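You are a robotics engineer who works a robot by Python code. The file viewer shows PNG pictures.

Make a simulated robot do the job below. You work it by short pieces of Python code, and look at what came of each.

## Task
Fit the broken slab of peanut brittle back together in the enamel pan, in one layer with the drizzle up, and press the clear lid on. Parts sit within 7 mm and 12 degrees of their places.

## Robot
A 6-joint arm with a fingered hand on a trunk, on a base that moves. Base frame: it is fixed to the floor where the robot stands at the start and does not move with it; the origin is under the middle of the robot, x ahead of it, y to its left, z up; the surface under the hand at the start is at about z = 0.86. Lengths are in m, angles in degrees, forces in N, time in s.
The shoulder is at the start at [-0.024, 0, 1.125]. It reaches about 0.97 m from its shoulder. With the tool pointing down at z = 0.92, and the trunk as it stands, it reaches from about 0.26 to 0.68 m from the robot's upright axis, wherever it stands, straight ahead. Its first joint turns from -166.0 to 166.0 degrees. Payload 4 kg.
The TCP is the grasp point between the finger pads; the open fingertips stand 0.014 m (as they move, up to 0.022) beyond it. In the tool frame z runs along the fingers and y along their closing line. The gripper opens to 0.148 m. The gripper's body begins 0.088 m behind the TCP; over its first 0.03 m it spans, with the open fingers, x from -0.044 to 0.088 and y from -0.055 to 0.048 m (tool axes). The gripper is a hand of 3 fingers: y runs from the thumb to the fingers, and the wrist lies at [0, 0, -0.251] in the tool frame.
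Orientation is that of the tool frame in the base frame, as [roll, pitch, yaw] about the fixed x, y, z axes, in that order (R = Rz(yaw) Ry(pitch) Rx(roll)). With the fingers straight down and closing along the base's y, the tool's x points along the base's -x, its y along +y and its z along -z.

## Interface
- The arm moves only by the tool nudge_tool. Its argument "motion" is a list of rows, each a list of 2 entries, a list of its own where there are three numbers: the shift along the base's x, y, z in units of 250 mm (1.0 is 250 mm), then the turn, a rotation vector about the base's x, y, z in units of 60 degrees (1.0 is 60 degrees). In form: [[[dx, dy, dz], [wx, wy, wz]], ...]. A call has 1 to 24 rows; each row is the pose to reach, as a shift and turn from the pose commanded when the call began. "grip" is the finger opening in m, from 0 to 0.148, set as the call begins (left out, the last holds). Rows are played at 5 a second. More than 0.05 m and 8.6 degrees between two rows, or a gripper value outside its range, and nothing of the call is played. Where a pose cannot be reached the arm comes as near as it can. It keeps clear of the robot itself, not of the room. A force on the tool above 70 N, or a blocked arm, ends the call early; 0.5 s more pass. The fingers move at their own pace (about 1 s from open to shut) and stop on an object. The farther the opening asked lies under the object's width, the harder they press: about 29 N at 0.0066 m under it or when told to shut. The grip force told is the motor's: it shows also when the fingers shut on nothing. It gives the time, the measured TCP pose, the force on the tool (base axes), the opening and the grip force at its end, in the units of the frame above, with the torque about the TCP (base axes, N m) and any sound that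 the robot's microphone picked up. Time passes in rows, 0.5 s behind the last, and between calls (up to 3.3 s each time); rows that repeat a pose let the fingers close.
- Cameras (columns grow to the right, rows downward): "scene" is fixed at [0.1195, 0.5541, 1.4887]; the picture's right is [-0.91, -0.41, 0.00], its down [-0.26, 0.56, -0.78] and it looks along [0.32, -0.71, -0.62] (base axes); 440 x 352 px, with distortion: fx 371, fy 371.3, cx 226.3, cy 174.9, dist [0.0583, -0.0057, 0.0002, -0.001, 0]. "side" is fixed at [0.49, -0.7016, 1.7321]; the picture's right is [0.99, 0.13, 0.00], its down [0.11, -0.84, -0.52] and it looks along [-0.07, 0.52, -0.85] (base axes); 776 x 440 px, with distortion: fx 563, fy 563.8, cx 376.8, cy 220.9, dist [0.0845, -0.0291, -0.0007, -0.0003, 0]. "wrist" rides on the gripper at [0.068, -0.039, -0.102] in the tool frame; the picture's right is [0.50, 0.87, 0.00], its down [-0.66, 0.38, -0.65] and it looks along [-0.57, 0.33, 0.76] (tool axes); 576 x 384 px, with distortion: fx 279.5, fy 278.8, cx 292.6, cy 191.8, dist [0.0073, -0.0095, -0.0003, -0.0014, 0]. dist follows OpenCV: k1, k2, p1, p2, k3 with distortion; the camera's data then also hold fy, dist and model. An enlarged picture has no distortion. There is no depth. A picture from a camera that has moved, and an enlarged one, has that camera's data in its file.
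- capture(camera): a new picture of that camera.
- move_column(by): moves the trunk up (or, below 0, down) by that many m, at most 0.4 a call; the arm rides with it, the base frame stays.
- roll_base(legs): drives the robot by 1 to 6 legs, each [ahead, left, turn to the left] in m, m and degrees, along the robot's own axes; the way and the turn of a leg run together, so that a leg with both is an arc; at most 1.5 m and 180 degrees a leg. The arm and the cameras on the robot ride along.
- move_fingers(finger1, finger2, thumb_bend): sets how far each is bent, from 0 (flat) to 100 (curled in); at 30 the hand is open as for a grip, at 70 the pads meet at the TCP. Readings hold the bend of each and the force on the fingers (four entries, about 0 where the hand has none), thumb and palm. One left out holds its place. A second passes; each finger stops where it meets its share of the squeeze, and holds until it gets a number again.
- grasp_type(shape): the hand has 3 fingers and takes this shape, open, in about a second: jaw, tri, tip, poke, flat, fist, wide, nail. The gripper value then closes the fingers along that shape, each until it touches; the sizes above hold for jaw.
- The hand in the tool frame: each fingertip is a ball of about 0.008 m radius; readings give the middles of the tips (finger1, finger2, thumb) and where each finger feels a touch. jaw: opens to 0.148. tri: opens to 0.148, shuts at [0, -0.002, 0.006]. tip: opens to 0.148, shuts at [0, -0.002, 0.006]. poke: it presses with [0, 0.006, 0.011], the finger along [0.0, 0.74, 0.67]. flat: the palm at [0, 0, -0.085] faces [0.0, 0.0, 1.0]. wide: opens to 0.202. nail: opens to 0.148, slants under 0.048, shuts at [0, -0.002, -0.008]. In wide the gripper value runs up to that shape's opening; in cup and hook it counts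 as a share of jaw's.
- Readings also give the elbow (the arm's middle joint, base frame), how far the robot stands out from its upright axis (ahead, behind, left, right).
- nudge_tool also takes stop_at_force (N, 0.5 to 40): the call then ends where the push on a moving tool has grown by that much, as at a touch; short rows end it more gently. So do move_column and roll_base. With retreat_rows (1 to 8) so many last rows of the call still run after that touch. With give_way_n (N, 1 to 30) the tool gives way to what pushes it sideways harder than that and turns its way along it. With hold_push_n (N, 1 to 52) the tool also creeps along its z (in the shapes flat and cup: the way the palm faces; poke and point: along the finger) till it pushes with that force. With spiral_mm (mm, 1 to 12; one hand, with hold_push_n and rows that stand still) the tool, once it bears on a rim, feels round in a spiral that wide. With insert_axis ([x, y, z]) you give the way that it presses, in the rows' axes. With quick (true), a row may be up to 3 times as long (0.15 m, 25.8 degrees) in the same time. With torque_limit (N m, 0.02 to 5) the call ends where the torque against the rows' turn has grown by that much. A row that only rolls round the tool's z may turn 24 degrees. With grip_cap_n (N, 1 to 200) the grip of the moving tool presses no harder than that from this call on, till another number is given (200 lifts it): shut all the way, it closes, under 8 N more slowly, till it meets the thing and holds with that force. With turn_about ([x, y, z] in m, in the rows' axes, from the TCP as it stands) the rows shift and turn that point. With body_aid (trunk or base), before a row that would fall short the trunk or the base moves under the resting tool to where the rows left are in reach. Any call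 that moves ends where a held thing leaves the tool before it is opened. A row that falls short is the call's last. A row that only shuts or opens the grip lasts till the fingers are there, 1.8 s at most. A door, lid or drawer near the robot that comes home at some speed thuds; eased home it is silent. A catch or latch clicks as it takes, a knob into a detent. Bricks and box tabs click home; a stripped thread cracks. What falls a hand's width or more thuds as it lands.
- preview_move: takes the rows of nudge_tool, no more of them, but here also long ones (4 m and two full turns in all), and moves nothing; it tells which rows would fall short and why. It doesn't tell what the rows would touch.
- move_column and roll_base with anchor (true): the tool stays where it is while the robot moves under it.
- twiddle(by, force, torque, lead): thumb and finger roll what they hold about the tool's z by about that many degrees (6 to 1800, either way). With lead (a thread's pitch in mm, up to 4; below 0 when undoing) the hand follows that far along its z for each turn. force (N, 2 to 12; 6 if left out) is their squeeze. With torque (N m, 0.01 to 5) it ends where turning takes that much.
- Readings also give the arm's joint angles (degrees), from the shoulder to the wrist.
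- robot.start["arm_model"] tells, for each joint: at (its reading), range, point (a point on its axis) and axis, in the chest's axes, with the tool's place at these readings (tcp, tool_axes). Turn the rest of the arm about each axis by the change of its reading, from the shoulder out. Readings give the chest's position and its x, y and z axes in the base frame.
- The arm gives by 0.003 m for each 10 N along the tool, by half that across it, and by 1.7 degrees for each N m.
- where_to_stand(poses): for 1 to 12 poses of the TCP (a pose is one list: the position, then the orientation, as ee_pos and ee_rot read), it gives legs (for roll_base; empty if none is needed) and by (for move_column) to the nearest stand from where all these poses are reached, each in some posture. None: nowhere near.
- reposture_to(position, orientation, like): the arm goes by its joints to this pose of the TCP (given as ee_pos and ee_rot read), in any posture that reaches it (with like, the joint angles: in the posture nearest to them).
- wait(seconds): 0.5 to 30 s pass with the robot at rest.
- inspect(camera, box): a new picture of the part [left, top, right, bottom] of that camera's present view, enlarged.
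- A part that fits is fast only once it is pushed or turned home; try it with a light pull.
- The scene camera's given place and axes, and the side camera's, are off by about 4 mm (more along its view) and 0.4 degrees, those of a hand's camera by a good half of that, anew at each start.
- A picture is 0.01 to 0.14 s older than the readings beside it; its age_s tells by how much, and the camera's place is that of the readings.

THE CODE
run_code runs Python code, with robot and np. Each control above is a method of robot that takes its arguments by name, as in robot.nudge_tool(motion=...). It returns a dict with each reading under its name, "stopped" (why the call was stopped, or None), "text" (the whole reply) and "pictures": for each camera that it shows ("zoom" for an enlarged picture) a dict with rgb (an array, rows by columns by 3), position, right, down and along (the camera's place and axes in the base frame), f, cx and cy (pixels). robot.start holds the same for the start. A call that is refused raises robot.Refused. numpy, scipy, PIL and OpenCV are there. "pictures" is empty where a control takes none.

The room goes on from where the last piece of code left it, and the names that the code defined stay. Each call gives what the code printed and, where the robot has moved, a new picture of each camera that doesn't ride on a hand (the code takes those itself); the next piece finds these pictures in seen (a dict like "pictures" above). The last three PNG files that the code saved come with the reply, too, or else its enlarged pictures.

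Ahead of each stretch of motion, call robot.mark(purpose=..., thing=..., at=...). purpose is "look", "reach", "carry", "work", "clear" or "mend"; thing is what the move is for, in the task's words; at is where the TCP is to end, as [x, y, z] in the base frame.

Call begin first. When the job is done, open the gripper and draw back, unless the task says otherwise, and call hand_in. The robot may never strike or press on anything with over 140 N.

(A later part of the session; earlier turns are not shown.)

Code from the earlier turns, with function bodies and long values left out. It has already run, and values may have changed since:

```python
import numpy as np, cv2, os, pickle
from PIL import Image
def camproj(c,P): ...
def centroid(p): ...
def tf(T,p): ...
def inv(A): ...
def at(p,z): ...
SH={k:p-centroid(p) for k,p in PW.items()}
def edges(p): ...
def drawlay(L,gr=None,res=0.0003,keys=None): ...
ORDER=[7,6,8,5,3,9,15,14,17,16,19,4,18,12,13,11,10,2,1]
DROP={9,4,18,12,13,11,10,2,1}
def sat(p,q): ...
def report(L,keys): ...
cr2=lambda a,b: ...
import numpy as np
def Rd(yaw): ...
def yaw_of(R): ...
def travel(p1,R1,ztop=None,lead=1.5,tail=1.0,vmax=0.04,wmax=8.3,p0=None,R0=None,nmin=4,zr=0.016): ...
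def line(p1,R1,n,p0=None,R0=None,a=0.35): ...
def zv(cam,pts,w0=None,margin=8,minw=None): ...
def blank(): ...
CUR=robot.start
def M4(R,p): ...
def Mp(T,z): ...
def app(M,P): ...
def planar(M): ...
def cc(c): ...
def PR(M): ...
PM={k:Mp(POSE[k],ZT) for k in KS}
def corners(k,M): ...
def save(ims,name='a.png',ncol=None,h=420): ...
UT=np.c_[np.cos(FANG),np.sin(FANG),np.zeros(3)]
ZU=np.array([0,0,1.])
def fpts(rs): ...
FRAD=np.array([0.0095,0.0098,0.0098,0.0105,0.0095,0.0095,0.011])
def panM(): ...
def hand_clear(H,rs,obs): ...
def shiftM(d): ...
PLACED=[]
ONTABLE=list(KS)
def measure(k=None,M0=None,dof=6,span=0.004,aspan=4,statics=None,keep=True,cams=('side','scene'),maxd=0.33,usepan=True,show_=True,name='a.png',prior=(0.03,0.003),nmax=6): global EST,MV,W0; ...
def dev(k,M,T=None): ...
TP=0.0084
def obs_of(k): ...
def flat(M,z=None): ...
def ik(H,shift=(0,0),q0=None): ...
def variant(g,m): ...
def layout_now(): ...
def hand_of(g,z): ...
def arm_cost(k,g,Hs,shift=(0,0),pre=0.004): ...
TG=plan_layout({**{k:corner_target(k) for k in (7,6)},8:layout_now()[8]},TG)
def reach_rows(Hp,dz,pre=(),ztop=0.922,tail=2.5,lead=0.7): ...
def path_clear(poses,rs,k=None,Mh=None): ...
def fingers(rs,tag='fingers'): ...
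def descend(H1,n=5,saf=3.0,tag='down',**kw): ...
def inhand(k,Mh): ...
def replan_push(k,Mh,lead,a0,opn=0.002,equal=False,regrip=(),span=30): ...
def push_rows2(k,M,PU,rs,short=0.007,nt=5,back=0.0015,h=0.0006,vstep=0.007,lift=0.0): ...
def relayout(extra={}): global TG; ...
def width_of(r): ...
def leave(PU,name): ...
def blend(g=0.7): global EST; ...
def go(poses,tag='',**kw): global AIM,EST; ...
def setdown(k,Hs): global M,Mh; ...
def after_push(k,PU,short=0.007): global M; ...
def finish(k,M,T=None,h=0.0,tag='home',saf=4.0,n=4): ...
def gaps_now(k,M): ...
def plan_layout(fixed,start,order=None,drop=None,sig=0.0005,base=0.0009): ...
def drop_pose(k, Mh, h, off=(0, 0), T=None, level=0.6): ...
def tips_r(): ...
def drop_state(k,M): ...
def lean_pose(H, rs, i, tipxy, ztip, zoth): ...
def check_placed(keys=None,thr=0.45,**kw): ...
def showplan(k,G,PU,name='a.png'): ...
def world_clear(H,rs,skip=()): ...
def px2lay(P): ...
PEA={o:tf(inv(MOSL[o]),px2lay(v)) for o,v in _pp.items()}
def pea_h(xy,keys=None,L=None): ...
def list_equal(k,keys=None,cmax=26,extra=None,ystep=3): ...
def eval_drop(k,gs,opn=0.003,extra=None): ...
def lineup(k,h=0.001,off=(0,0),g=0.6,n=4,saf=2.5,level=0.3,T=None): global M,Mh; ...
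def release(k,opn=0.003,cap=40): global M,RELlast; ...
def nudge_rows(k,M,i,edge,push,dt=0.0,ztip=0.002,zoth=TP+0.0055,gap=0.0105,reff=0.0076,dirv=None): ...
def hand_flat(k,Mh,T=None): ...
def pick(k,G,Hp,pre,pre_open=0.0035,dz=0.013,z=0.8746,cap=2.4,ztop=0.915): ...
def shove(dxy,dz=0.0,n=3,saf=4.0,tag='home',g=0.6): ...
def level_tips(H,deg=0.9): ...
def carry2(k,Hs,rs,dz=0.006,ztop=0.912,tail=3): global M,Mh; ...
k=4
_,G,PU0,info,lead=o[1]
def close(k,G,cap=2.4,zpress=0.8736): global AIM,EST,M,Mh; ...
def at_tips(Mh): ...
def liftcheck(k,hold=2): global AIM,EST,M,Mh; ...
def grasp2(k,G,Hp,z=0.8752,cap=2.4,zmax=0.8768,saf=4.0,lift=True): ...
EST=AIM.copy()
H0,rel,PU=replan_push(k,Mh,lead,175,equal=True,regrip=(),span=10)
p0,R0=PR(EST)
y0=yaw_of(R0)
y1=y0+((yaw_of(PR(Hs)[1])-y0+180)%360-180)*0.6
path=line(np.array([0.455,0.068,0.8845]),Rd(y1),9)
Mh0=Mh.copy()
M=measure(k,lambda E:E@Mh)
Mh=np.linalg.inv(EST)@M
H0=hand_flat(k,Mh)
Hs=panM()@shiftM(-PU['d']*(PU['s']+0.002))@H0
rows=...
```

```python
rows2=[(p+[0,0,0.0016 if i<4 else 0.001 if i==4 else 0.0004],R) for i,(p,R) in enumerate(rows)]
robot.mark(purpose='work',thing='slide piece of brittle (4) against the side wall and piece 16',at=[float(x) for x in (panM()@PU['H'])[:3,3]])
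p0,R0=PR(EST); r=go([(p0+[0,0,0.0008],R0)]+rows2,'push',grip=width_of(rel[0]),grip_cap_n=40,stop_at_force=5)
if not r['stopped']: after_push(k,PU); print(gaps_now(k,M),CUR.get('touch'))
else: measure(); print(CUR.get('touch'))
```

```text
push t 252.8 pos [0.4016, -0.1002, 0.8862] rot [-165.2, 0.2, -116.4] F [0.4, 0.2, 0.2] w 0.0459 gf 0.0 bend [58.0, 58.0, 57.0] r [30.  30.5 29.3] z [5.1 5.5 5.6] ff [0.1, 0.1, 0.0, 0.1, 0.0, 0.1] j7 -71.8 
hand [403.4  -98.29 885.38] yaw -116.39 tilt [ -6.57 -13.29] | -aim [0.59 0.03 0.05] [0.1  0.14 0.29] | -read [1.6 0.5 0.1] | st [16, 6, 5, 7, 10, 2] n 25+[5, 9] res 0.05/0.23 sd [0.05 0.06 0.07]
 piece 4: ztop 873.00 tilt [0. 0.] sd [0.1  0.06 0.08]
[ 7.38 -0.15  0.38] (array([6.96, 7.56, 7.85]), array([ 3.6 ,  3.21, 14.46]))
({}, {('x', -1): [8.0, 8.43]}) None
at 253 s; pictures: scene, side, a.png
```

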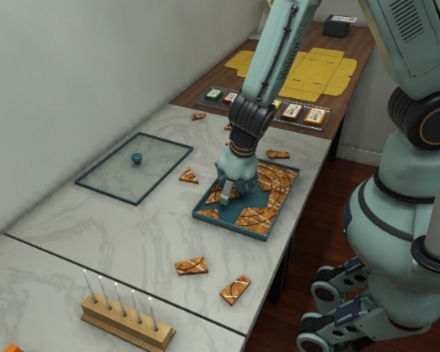

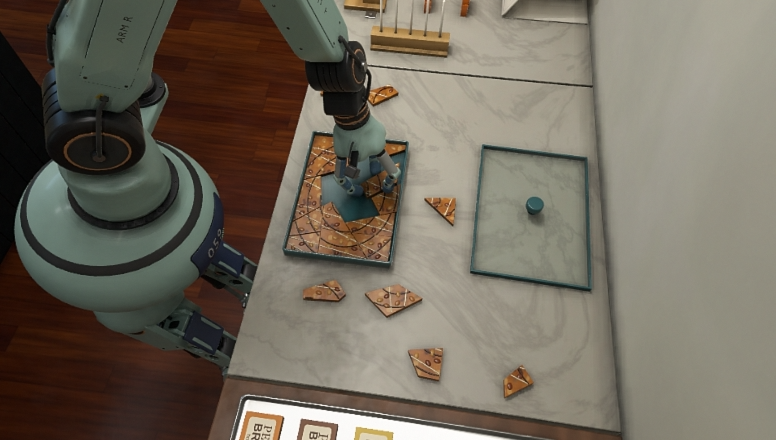

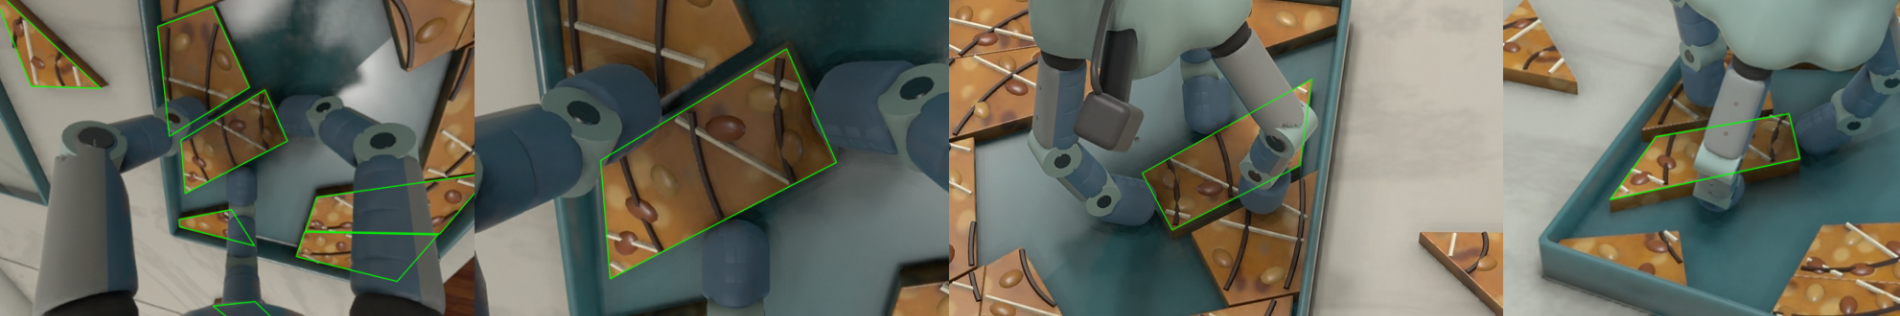

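```python
T=np.array(TG[k]); T[1:]+=[-0.0002,0.0]
finish(k,M,T=T,h=-0.0009,saf=3.5)
M=measure(k,panM()@Mp(TG[k],TP),dof=3,span=0.002,aspan=2); print(dev(k,M),gaps_now(k,M),CUR.get('touch'))
```

```text
home t 254.1 pos [0.4088, -0.1012, 0.8852] rot [-165.0, 0.1, -117.0] F [0.2, -0.1, 0.8] w 0.0459 gf 0.0 bend [58.0, 58.0, 57.0] r [30.  30.5 29.3] z [5.1 5.5 5.6] ff [0.0, 0.1, 0.0, 0.0, 0.0, 0.0] j7 -73.9 
hand [410.57 -98.99 885.61] yaw -116.89 tilt [ -6.71 -13.27] | -aim [-0.34 -0.58  1.13] [-0.02 -0.03 -0.12] | -read [1.  0.7 0.3] | st [16, 6, 5, 7, 10, 2] n 25+[5, 8] res 0.06/0.22 sd [0.05 0.06 0.08]
 piece 4: ztop 873.00 tilt [0. 0.] sd [0.09 0.06 0.08]
[ 0.1   0.51 -0.26] ({16: np.float64(0.58)}, {('x', -1): [0.72, 0.6]}) None
at 254 s; pictures: scene, side, a.png
```

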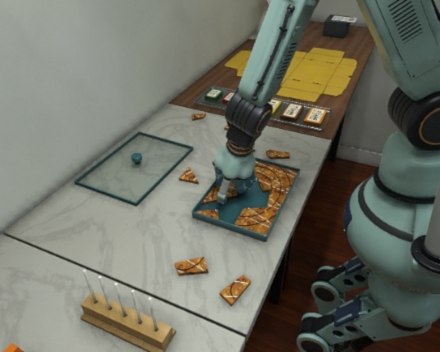

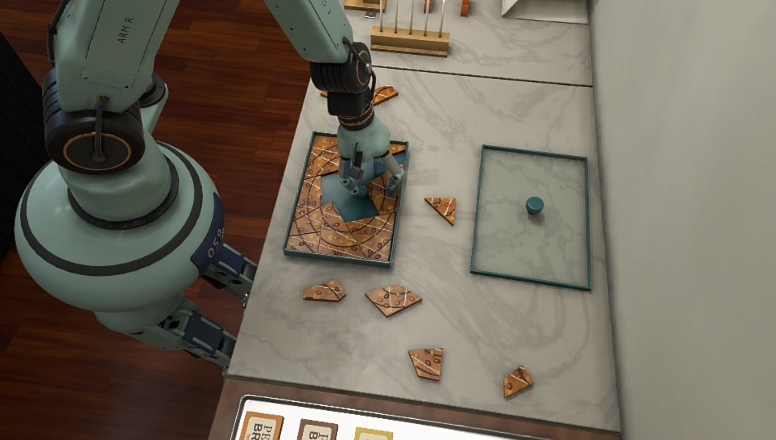

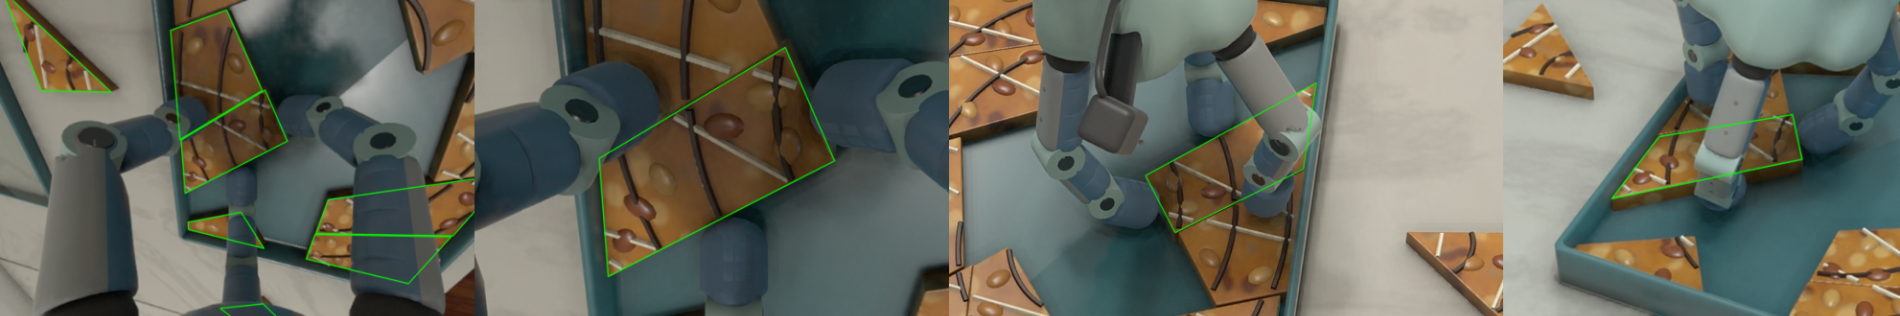

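```python
PM[k]=flat(M); PLACED.append(k); PUlast=PU; RELlast=rel.copy(); relayout(); report(TG,ORDER[15:])
def mosaic(keys,cam='side',res=0.00018):
    W=int(0.19/res); Hh=int(0.27/res); X,Y=np.meshgrid(-0.095+(np.arange(W)+0.5)*res,0.135-(np.arange(Hh)+0.5)*res); mos=np.full((Hh,W,3),255,np.uint8); L=layout_now()
    for o in keys:
        v=zv(cam,corners(o,PM[o])); c=cc(v); q=tf(inv(L[o]),np.c_[X.ravel(),Y.ravel()]); e,n,Ln=edges(SH[o]); m=(((q[:,None]-SH[o][None])*n[None]).sum(2)<0).all(1)
        uv=camproj(c,app(PM[o],at(q[m],0.0012))); im=np.clip(255*(v['rgb']/255.)**0.8,0,255).astype(np.uint8)
        mos.reshape(-1,3)[m]=im[np.clip(uv[:,1].round().astype(int),0,im.shape[0]-1),np.clip(uv[:,0].round().astype(int),0,im.shape[1]-1)]
    return mos,L
m1,ML2=mosaic([6,1,2,19,10,12,18,13],'side'); m2,_=mosaic([6,1,2],'scene')
Image.fromarray(np.hstack([m1[400:,:900],m2[400:,:760]])).save('a.png')
```

```text
19 dev [ 0.4 -0.3] 0.3 {4: 3.2, 6: 1.5, 12: 1.5, 0: 1.2, 18: 1.7}
18 dev [-0.   0.9] -0.3 {5: 1.8, 6: 1.8, 7: 1.7, 12: 1.5, 0: 1.7, 19: 1.7}
12 dev [-0.3  1. ] -0.3 {4: 2.0, 5: 2.1, 10: 1.4, 19: 1.5, 18: 1.5, 6: 3.0, 13: 1.7}
2 dev [-0.1  1. ] 0.1 {1: 1.2, 11: 2.8, 17: 1.2, 16: 2.1, 4: 2.7}
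1 dev [0.7 1.5] -0.2 {11: 2.1, 2: 1.2, 4: 1.8, 10: 1.3, 13: 3.0, 16: 3.4}
13 dev [ 0.2 -1.3] -0.2 {1: 3.0, 3: 1.1, 5: 1.4, 9: 1.9, 10: 1.3, 11: 2.7, 12: 1.7}
10 dev [-0.  1.] -0.4 {1: 1.3, 4: 2.0, 12: 1.4, 13: 1.3}
at 254 s; pictures: a.png
```

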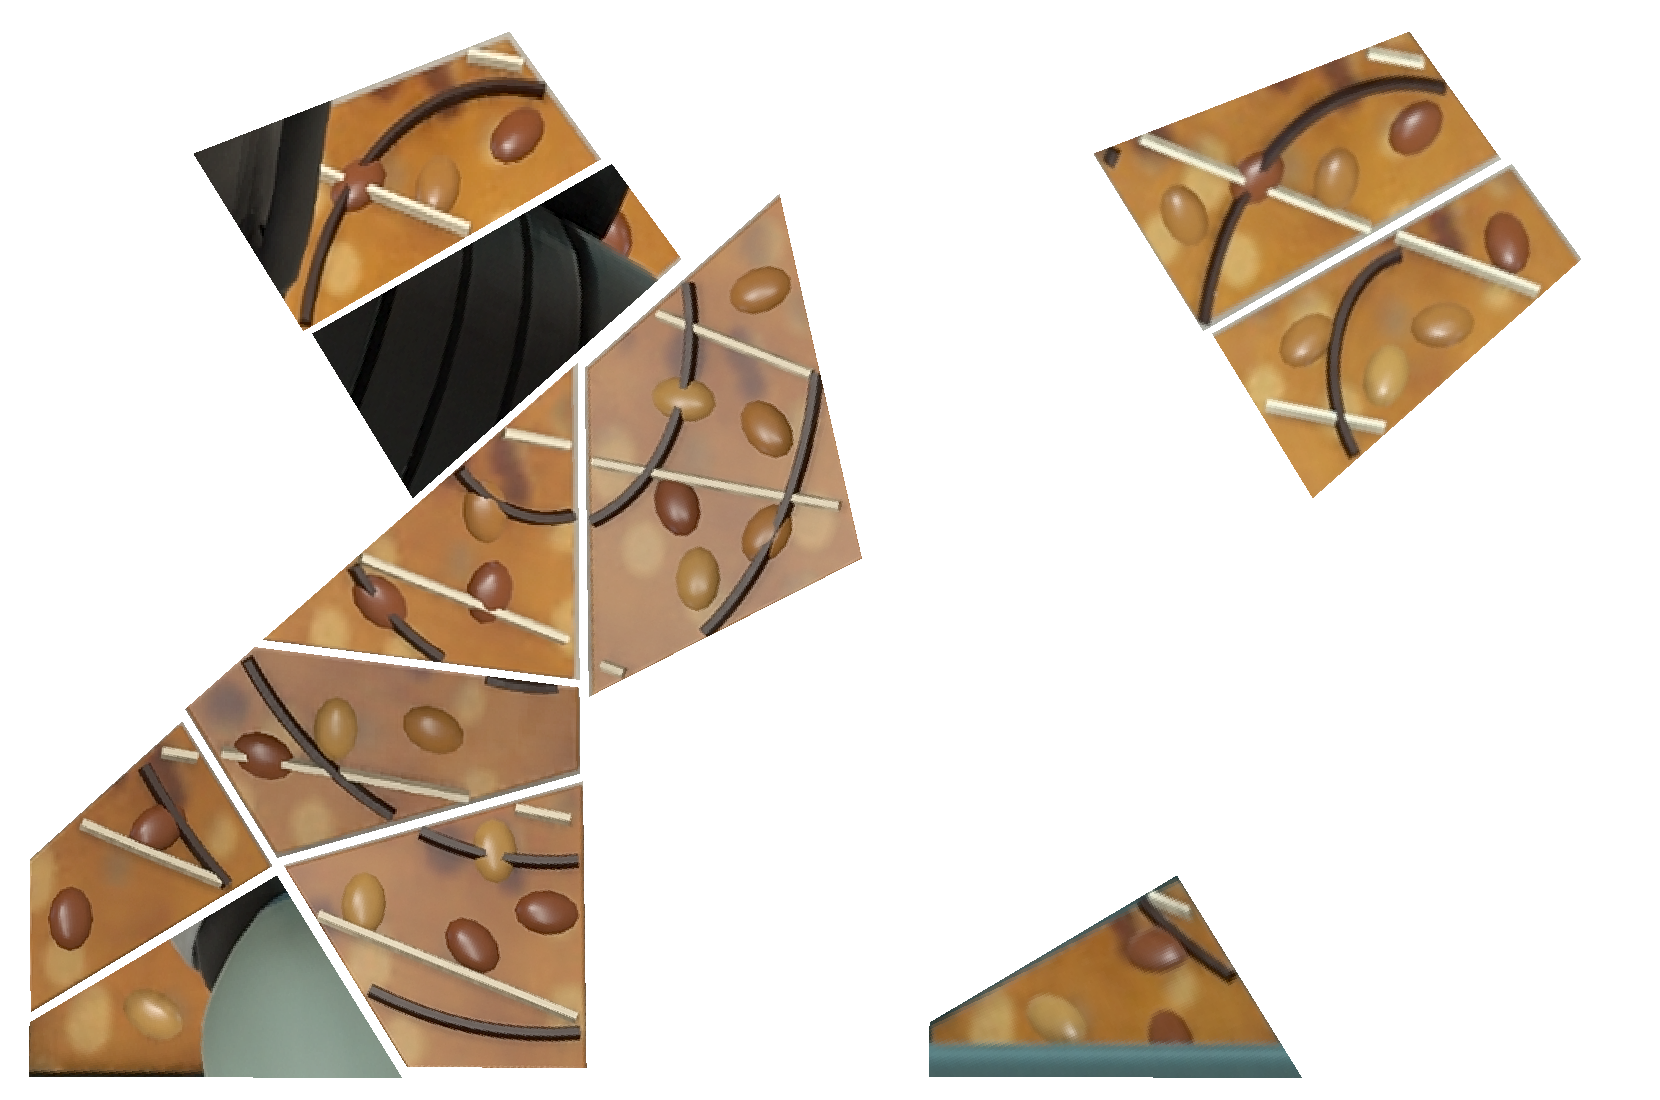

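```python
for o_,v in {2:[(517,534),(437,583),(358,585),(285,614)],1:[(607,641),(542,724),(487,775),(405,739)],6:[(153,1414),(256,1347),(270,1428)]}.items(): PEA[o_]=tf(inv(ML2[o_]),px2lay(v))
k=19; gs=list_equal(19,cmax=10,ystep=2); o=eval_drop(19,gs[:3])
for s in (0,0.003,0.006,0.009,0.012):
    d=np.array([np.cos(np.radians(216)),np.sin(np.radians(216))]); print(s,[ (round(hand_clear(shiftM(-d*s)@hand_of(x[1],0.0245),x[1]['r']+0.002,[])[0].min()*1000,1)) for x in o],np.round(pea_h(o[3][1]['B']-d*s)*1000,1))
blank()
```

```text
yaw 62 r [24. 24. 24.] edges [2 1 3] inc [ 0. 29. 20.] marg [13. 23. 10.] cone 10 bary [0.23 0.39 0.38] peanut [0.  3.5 0.9]
yaw 64 r [24. 24. 24.] edges [2 1 3] inc [ 2. 27. 22.] marg [14. 24. 10.] cone 6 bary [0.22 0.4  0.38] peanut [0.  3.3 0.4]
yaw 66 r [24. 24. 24.] edges [2 1 3] inc [ 4. 25. 24.] marg [15. 25.  9.] cone 4 bary [0.22 0.41 0.37] peanut [0.  3.1 0. ]
yaw 68 r [24. 24. 24.] edges [2 1 3] inc [ 6. 23. 26.] marg [14. 25.  8.] cone 8 bary [0.22 0.42 0.37] peanut [0.  2.9 0. ]
yaw 70 r [24. 24. 24.] edges [2 1 3] inc [ 8. 21. 28.] marg [13. 25.  8.] cone 10 bary [0.21 0.43 0.36] peanut [0.  2.6 0. ]
0 21 62 [2 1 3] cone 10 {'turn': [179.0, 177.0], 'j7': [7, -121], 'tc': 71.5, 'wall': np.float64(-8.1)} 
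1 24 182 [3 2 1] cone 10 {'turn': [59.0, 183.0], 'j7': [-113, 119], 'tc': 70.7, 'wall': np.float64(-8.1)} 
2 86 302 [1 3 2] cone 10 {'turn': [299.0, 177.0], 'j7': [127, -1], 'tc': 70.7, 'wall': np.float64(-8.1)} 
3 20 64 [2 1 3] cone 6 {'turn': [177.0, 177.0], 'j7': [5, -124], 'tc': 70.8, 'wall': np.float64(-8.1)} 
4 24 184 [3 2 1] cone 6 {'turn': [57.0, 183.0], 'j7': [-115, 116], 'tc': 70.0, 'wall': np.float64(-8.1)} 
5 85 304 [1 3 2] cone 6 {'turn': [297.0, 177.0], 'j7': [125, -4], 'tc': 70.0, 'wall': np.float64(-8.1)} 
6 19 66 [2 1 3] cone 4 {'turn': [175.0, 177.0], 'j7': [3, -126], 'tc': 70.1, 'wall': np.float64(-8.1)} 
7 24 186 [3 2 1] cone 4 {'turn': [55.0, 183.0], 'j7': [-117, 114], 'tc': 69.4, 'wall': np.float64(-8.1)} 
8 84 306 [1 3 2] cone 4 {'turn': [295.0, 177.0], 'j7': [123, -6], 'tc': 69.4, 'wall': np.float64(-8.1)} 
0 [np.float64(-7.6), np.float64(-7.6), np.float64(-7.6), np.float64(-7.6), np.float64(-7.6), np.float64(-7.6), np.float64(-7.6), np.float64(-7.6), np.float64(-7.6)] [0.  2.9 0.4]
0.003 [np.float64(-6.2), np.float64(-6.2), np.float64(-6.2), np.float64(-6.6), np.float64(-6.6), np.float64(-6.6), np.float64(-7.0), np.float64(-7.0), np.float64(-7.0)] [0.  1.6 1.8]
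0.006 [np.float64(-4.0), np.float64(-4.0), np.float64(-4.0), np.float64(-4.5), np.float64(-4.5), np.float64(-4.5), np.float64(-5.0), np.float64(-5.0), np.float64(-5.0)] [0.  0.2 2.7]
0.009 [np.float64(-1.7), np.float64(-1.7), np.float64(-1.7), np.float64(-2.2), np.float64(-2.2), np.float64(-2.2), np.float64(-2.7), np.float64(-2.7), np.float64(-2.7)] [0.  1.9 3. ]
0.012 [np.float64(0.7), np.float64(-0.5), np.float64(-0.5), np.float64(0.2), np.float64(-0.9), np.float64(-0.9), np.float64(-0.3), np.float64(-1.2), np.float64(-1.2)] [0.  2.9 2.8]
at 254 s; pictures: z.png
```

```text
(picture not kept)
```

```python
dch=np.array([np.cos(np.radians(215)),np.sin(np.radians(215))]); p=tf(TG[k],SH[k]); e,n,Ln=edges(p); cen=centroid(p)
tt=cr2(cen-p[2],dch)/cr2(e[2],dch); print('centre line meets edge 2 at',round(tt*1000,1),'of',round(Ln[2]*1000))
for ii in (6,7,8):
    c,g,_,info=o[ii]; i=int(np.where(g['j']==2)[0][0]); H0=hand_of(g,0.0245)
    s=next(s for s in np.arange(0.008,0.04,0.001) if hand_clear(shiftM(-dch*s)@H0,g['r']+0.002,[])[0].min()>0.003); print(ii,'s',round(s,3),'peanut',np.round(pea_h(g['B']-dch*s)*1000,1))
    for r_ in (0.026,0.032,0.038):
        rs=np.full(3,r_); Hq,th=lean_pose(H0,rs,i,p[2]+e[2]*tt+n[2]*0.0076,0.002,0.0208); Pp=app(Hq,fpts(rs)); q=ik(panM()@Hq,(0,0))
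        print('   r',r_,'lean',round(th),'wall/laid',[np.round(x.min()*1000,1) for x in hand_clear(Hq,rs,obs_of(k))],'floor',np.round((Pp[i,1:,2]-FRAD[1:]).min()*1000,1),'ik',np.round(q[0] if isinstance(q,tuple) else q))
```

```text
centre line meets edge 2 at 14.2 of 31
6 s 0.016 peanut [0.  3.4 1.8]
   r 0.026 lean 29 wall/laid [np.float64(3.1), np.float64(9.4)] floor 3.0 ik [ -20.   20.  140.  -19.  -16. -117.]
   r 0.032 lean 23 wall/laid [np.float64(3.7), np.float64(9.4)] floor 4.5 ik [ -22.   20.  135.  -32.   -5. -102.]
   r 0.038 lean 19 wall/laid [np.float64(2.9), np.float64(9.4)] floor 5.4 ik [ -23.   21.  131.   33.    3. -167.]
7 s 0.02 peanut [0. 0. 3.]
   r 0.026 lean 29 wall/laid [np.float64(3.1), np.float64(9.4)] floor 3.0 ik [-20.  20. 140. -19. -16. 123.]
   r 0.032 lean 23 wall/laid [np.float64(3.7), np.float64(9.4)] floor 4.5 ik [-22.  20. 135. -32.  -5. 138.]
   r 0.038 lean 19 wall/laid [np.float64(2.9), np.float64(9.4)] floor 5.4 ik [-23.  21. 131.  34.   3.  73.]
8 s 0.02 peanut [3. 0. 0.]
   r 0.026 lean 29 wall/laid [np.float64(3.1), np.float64(9.4)] floor 5.1 ik [-20.  20. 140. -19. -16.   3.]
   r 0.032 lean 23 wall/laid [np.float64(3.7), np.float64(9.4)] floor 6.3 ik [-22.  20. 135. -32.  -5.  18.]
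   r 0.038 lean 19 wall/laid [np.float64(2.9), np.float64(9.4)] floor 7.0 ik [-23.  21. 131.  33.   3. -47.]
at 254 s; pictures: none, as the robot has not moved
```

```python
import inspect as _ins
print(k, PLACED, ONTABLE, ORDER, DROP)
print(EST if not hasattr(EST,'shape') else np.round(EST,4))
names=[n for n,v in list(globals().items()) if callable(v) and getattr(v,'__module__',None) in (None,'__main__','builtins') and hasattr(v,'__code__')]
print(names)
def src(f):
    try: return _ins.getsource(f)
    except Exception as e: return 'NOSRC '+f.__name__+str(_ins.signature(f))
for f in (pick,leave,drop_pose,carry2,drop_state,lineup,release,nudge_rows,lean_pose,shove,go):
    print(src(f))
```

```text
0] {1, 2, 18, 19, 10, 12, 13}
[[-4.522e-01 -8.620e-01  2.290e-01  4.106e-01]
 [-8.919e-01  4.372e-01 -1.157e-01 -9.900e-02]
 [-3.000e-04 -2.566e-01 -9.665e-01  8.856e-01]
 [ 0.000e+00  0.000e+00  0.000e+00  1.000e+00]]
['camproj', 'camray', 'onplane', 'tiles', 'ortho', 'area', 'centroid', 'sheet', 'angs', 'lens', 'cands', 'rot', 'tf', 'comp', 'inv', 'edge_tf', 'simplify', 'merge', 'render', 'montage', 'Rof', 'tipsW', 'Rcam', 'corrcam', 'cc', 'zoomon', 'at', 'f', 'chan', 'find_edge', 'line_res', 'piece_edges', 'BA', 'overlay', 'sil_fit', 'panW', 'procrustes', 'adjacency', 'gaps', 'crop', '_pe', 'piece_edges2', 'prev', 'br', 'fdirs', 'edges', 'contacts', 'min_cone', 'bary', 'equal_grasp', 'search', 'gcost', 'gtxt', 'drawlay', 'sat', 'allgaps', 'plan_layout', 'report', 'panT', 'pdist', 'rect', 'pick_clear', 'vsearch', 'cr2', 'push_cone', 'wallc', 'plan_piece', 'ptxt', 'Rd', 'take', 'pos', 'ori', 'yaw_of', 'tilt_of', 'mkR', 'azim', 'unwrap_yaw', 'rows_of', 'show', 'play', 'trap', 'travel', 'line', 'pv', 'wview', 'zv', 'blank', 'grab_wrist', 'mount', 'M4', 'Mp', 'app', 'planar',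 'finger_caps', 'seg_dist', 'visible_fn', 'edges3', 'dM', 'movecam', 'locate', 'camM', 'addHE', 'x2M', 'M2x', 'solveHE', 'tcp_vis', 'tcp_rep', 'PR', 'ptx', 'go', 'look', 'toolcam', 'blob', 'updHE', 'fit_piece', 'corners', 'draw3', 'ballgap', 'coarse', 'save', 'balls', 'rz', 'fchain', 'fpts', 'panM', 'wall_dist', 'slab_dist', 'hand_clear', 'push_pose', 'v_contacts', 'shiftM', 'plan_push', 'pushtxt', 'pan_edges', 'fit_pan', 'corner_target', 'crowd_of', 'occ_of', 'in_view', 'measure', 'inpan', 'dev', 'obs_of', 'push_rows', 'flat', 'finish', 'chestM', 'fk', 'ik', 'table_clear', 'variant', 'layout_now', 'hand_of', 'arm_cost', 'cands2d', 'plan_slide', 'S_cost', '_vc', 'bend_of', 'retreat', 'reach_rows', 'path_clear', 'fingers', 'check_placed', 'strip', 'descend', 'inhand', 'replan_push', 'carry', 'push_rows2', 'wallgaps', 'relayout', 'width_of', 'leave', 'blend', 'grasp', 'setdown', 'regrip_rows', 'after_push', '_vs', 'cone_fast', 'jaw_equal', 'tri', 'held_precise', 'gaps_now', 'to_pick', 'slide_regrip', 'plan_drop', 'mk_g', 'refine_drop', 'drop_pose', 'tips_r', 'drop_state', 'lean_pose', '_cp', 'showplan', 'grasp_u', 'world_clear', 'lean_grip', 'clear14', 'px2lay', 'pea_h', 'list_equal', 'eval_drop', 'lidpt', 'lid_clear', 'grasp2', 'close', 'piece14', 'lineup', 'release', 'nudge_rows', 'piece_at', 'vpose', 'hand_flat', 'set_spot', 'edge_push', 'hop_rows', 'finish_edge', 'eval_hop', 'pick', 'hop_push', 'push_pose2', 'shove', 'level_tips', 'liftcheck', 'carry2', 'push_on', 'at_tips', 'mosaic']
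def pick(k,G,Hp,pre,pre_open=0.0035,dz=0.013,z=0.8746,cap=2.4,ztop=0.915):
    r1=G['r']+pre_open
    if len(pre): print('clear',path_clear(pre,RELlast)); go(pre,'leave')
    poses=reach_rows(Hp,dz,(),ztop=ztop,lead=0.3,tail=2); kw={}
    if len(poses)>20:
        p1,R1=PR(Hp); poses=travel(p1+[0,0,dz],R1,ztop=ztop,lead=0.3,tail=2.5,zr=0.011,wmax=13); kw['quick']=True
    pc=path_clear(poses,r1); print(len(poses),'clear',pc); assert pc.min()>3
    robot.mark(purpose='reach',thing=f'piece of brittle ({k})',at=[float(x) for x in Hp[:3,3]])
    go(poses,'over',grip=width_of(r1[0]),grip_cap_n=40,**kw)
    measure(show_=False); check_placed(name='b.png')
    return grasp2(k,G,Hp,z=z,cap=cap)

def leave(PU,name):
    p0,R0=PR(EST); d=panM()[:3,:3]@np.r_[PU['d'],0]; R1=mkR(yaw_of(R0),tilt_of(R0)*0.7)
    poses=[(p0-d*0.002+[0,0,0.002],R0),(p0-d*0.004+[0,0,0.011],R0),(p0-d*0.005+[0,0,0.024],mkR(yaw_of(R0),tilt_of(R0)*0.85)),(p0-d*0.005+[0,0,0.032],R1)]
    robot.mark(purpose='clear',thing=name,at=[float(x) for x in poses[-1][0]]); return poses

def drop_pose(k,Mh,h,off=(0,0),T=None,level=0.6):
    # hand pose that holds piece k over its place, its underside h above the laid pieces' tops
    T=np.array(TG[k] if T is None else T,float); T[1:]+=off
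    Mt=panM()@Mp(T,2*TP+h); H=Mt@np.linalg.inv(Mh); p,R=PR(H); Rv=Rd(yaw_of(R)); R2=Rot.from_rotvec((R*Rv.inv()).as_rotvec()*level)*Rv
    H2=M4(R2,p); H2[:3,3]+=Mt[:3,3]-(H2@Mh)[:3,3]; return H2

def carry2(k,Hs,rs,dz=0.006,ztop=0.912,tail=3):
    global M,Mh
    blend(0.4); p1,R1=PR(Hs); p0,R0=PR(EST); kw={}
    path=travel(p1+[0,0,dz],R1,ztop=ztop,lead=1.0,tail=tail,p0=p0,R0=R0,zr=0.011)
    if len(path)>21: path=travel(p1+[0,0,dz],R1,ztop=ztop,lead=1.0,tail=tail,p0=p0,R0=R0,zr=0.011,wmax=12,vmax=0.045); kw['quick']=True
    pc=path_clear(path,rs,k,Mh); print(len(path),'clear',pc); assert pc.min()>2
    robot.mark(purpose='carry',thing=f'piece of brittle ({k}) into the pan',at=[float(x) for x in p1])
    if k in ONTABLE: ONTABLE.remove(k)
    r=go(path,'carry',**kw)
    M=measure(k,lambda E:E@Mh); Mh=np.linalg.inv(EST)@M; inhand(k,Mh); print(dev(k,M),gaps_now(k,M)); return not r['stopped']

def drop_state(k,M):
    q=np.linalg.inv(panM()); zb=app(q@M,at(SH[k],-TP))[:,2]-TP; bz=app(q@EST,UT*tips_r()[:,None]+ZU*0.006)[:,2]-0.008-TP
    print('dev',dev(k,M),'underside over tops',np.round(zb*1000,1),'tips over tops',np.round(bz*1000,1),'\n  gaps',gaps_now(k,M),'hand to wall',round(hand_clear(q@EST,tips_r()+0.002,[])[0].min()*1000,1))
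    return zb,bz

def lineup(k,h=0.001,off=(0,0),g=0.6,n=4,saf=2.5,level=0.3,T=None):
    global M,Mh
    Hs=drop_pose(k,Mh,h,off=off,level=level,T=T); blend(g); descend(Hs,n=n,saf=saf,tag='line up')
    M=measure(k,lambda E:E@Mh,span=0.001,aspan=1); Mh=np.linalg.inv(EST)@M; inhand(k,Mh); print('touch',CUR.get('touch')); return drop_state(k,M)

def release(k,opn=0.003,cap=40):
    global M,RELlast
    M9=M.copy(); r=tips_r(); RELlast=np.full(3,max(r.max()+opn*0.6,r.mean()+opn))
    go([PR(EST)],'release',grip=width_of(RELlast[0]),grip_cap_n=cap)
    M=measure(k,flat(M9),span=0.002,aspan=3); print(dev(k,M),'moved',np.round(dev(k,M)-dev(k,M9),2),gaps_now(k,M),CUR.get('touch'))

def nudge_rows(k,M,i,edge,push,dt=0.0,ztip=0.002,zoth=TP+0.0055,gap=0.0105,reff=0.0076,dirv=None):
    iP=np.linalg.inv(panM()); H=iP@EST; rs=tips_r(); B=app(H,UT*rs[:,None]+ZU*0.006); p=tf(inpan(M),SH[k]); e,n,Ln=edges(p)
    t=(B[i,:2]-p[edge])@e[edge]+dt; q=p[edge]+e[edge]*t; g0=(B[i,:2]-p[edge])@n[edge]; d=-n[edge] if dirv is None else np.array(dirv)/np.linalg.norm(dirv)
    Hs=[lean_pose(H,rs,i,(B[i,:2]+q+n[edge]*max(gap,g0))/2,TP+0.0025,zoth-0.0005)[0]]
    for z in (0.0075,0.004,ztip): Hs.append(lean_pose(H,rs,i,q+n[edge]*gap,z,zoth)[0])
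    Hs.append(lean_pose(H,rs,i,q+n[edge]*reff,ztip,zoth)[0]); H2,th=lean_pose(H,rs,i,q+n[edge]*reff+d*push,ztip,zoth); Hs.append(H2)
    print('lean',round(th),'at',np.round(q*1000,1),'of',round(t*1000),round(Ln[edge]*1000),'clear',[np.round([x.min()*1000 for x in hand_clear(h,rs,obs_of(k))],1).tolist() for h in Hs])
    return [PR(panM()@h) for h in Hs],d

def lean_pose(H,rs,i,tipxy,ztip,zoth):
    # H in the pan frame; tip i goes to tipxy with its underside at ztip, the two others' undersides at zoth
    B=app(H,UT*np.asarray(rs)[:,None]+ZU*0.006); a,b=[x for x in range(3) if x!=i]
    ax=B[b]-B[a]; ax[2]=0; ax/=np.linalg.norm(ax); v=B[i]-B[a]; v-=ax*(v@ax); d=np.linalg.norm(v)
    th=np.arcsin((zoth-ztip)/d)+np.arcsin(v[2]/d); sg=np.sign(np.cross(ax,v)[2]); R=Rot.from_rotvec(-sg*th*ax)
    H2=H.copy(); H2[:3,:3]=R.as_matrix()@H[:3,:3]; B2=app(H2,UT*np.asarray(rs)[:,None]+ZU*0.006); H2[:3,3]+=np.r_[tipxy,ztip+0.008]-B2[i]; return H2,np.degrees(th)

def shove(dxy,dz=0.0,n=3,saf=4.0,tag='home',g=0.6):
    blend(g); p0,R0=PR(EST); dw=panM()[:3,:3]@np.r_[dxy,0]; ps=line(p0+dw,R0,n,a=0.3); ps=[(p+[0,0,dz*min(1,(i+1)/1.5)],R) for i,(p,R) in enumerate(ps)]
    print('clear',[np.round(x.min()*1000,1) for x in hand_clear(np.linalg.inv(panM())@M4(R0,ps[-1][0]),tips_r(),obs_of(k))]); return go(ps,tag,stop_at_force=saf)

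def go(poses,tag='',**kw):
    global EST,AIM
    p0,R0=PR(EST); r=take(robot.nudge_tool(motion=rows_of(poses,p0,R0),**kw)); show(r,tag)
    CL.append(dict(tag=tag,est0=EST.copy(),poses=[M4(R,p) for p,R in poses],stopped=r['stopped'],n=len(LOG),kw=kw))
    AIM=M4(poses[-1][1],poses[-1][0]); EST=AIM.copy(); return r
at 254 s; pictures: none, as the robot has not moved
```

```python
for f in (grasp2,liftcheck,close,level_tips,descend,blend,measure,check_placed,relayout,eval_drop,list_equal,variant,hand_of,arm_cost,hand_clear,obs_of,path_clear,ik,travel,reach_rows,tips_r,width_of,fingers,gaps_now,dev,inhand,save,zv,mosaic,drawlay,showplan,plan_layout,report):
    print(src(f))
print({kk:np.round(np.array(v)*[1,1000,1000],1).tolist() for kk,v in TG.items()})
print(UT,ZU)
```

```text
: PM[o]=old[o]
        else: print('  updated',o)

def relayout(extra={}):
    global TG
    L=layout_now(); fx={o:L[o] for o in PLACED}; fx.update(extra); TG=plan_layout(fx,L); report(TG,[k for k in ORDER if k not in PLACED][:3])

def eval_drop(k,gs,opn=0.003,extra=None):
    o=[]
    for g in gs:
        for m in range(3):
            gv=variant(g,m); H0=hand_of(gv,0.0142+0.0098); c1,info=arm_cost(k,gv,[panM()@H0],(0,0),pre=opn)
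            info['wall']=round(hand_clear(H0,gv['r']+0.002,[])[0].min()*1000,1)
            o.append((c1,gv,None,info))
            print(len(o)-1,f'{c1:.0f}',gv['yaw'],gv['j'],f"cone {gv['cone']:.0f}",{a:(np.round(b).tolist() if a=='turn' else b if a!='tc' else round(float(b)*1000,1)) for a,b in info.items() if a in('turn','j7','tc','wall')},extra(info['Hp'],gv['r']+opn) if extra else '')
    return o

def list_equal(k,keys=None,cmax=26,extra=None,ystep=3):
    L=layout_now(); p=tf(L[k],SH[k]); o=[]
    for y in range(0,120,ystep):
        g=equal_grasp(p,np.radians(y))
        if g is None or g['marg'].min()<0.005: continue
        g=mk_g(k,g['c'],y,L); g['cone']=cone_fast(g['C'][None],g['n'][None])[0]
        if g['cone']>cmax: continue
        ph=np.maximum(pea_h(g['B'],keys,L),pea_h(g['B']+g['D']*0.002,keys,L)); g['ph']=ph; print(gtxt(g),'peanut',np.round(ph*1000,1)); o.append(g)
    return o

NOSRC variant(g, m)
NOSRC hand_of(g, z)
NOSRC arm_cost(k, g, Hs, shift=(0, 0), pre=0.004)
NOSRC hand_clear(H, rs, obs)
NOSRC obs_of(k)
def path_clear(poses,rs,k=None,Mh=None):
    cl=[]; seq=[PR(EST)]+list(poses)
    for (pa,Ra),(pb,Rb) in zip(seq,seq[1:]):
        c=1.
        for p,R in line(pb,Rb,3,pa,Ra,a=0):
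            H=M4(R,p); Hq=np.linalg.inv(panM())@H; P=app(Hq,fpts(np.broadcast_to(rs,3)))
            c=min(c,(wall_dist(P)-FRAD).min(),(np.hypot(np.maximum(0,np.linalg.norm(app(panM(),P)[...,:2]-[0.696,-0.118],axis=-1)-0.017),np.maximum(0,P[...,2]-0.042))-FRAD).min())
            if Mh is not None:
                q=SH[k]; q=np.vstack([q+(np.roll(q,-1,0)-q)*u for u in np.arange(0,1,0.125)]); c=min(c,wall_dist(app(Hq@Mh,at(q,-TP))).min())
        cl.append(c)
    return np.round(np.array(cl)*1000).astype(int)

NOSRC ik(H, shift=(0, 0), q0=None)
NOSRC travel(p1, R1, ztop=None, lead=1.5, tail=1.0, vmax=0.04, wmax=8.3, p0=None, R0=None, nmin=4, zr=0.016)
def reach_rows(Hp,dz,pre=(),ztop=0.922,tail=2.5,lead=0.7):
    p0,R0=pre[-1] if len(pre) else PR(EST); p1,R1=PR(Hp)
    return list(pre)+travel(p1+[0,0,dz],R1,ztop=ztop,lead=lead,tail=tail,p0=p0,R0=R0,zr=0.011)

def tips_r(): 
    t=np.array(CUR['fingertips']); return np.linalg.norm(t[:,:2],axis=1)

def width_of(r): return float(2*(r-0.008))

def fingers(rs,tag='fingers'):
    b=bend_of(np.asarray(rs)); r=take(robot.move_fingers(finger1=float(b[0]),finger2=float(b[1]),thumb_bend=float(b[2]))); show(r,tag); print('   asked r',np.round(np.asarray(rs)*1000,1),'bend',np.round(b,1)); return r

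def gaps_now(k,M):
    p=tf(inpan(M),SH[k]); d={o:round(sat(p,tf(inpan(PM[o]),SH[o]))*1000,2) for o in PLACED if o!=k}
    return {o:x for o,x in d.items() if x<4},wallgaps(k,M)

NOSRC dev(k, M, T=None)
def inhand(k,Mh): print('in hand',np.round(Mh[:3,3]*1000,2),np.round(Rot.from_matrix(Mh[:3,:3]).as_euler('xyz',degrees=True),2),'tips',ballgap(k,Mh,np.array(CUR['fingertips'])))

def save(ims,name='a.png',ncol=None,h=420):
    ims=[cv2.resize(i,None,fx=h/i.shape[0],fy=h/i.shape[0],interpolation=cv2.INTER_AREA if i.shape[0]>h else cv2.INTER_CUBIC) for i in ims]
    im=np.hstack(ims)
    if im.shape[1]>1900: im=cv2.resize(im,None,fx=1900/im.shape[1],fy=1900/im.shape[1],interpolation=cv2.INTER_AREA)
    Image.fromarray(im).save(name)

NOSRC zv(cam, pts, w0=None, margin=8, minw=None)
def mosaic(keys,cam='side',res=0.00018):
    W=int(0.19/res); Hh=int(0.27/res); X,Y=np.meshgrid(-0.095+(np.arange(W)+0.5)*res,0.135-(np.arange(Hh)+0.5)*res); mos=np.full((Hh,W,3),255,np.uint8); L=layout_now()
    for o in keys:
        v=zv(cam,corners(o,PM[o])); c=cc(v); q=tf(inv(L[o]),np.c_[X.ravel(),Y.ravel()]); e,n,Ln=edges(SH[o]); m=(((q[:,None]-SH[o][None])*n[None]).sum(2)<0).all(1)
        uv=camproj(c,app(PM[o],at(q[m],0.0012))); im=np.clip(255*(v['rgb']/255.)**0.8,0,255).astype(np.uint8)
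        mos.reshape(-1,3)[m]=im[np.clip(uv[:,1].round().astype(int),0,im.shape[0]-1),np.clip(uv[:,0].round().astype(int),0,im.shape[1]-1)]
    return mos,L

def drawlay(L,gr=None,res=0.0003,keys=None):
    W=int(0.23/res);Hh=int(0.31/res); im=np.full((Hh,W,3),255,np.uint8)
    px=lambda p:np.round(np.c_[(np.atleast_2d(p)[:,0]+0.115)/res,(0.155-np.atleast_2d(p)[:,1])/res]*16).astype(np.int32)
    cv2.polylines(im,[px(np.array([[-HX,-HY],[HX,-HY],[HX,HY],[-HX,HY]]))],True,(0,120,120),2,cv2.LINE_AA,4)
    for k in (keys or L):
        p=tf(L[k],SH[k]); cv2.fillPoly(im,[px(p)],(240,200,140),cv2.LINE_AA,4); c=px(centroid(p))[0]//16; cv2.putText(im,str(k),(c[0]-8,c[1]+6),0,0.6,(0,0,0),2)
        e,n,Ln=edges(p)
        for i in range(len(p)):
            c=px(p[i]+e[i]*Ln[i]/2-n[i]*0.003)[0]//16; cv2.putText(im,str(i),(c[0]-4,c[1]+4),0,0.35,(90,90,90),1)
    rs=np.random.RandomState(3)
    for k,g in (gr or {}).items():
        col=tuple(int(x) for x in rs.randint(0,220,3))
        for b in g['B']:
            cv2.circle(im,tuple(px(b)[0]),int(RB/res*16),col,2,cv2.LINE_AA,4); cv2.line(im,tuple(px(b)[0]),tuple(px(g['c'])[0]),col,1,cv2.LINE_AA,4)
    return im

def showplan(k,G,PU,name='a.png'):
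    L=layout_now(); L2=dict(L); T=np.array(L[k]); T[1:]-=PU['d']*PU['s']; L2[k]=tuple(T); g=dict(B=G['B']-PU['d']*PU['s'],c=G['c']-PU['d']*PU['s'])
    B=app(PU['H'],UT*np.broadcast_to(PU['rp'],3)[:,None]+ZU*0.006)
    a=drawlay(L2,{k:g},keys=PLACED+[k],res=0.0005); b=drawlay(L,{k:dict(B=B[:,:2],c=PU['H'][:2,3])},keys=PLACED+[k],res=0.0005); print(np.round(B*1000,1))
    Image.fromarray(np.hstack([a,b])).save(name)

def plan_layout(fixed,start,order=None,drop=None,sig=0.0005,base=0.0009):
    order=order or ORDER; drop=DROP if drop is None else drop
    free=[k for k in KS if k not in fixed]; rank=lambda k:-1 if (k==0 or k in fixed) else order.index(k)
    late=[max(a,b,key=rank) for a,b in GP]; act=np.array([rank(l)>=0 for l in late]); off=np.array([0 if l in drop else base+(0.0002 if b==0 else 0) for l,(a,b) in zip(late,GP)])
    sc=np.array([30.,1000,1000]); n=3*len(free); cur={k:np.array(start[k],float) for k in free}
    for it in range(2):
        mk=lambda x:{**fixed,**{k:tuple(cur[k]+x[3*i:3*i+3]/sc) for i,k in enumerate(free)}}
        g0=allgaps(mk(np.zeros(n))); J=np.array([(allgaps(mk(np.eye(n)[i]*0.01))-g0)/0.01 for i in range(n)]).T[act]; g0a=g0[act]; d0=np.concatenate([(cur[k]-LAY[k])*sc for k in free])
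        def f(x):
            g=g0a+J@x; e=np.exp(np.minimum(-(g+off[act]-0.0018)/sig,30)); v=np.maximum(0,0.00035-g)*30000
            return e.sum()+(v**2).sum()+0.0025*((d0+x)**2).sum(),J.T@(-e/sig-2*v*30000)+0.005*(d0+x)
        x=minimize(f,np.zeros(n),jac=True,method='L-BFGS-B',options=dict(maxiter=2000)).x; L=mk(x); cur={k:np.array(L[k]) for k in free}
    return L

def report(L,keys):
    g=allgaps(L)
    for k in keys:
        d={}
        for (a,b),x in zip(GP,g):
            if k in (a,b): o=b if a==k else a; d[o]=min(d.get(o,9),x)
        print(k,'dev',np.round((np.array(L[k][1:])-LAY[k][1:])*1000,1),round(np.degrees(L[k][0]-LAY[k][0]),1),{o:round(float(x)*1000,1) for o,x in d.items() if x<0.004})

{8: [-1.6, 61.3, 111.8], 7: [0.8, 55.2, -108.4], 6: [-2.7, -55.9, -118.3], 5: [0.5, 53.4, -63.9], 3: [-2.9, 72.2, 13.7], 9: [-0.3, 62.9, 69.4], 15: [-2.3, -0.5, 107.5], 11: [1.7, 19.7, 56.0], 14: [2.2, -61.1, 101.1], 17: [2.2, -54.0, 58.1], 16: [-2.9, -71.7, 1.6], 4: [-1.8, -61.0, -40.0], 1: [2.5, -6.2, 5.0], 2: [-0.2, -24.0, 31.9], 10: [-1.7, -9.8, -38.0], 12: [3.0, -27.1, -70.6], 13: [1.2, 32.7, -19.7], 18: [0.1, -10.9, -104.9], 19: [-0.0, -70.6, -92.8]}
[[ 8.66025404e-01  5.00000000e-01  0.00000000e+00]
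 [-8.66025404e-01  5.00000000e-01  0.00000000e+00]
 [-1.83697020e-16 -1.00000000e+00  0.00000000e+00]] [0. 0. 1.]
at 254 s; pictures: none, as the robot has not moved
```

```python
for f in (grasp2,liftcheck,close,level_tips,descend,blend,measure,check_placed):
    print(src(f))
L=layout_now()
a=drawlay(L,res=0.0003)
Image.fromarray(a).save('a.png')
r=robot.capture(camera='side'); Image.fromarray(cv2.resize(r['pictures']['side']['rgb'],None,fx=2,fy=2,interpolation=cv2.INTER_CUBIC)).save('b.png')
report(TG,[19,18,12,2,1,13,10])
```

```text
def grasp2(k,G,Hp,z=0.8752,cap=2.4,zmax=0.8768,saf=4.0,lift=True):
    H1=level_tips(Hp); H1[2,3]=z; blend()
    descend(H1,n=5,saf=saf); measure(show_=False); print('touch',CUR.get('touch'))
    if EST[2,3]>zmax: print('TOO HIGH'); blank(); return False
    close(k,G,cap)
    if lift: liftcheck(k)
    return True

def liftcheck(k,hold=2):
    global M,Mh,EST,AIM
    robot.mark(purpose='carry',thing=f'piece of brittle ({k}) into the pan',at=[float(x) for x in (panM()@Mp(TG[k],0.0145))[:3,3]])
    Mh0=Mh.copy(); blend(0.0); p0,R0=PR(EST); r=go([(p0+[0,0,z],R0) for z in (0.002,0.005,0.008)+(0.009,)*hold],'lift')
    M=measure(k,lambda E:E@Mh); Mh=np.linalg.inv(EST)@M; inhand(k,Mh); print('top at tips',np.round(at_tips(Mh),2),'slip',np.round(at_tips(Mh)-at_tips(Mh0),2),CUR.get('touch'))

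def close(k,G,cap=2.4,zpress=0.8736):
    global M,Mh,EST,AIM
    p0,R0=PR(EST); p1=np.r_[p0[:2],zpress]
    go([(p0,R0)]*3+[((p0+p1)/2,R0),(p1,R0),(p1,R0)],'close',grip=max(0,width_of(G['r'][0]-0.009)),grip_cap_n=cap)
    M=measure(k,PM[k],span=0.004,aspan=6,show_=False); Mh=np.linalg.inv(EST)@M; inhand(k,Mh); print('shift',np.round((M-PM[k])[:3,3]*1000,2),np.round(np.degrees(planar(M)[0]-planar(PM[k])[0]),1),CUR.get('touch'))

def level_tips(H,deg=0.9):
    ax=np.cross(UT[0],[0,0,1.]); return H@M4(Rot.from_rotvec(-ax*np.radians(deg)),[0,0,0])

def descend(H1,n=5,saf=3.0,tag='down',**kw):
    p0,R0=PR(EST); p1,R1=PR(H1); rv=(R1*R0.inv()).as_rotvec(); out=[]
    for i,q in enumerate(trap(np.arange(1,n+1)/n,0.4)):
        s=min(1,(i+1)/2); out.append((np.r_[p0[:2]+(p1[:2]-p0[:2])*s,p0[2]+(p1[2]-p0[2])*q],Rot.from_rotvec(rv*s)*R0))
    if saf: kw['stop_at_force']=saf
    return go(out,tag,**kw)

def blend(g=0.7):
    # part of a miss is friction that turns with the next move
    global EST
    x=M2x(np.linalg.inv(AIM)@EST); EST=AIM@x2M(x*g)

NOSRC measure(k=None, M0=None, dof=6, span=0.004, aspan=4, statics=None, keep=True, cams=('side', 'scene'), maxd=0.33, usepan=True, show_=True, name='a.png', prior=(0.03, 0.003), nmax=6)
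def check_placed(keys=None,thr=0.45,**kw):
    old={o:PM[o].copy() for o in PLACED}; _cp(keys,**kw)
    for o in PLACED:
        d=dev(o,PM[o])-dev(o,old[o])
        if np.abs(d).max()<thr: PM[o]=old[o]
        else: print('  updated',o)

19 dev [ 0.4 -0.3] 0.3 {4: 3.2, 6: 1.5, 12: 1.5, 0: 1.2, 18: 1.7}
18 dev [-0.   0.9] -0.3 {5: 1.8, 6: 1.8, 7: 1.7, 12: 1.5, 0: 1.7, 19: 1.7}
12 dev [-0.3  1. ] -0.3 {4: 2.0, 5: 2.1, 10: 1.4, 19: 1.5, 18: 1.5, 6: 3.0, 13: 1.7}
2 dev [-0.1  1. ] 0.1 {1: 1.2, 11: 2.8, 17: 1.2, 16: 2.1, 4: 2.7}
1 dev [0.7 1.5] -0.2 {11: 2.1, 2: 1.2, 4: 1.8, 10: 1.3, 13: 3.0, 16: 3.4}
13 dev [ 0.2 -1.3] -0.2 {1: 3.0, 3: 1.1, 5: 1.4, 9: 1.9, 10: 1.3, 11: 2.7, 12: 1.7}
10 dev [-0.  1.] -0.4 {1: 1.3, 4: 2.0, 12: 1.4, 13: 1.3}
at 254 s; pictures: a.png, b.png
```

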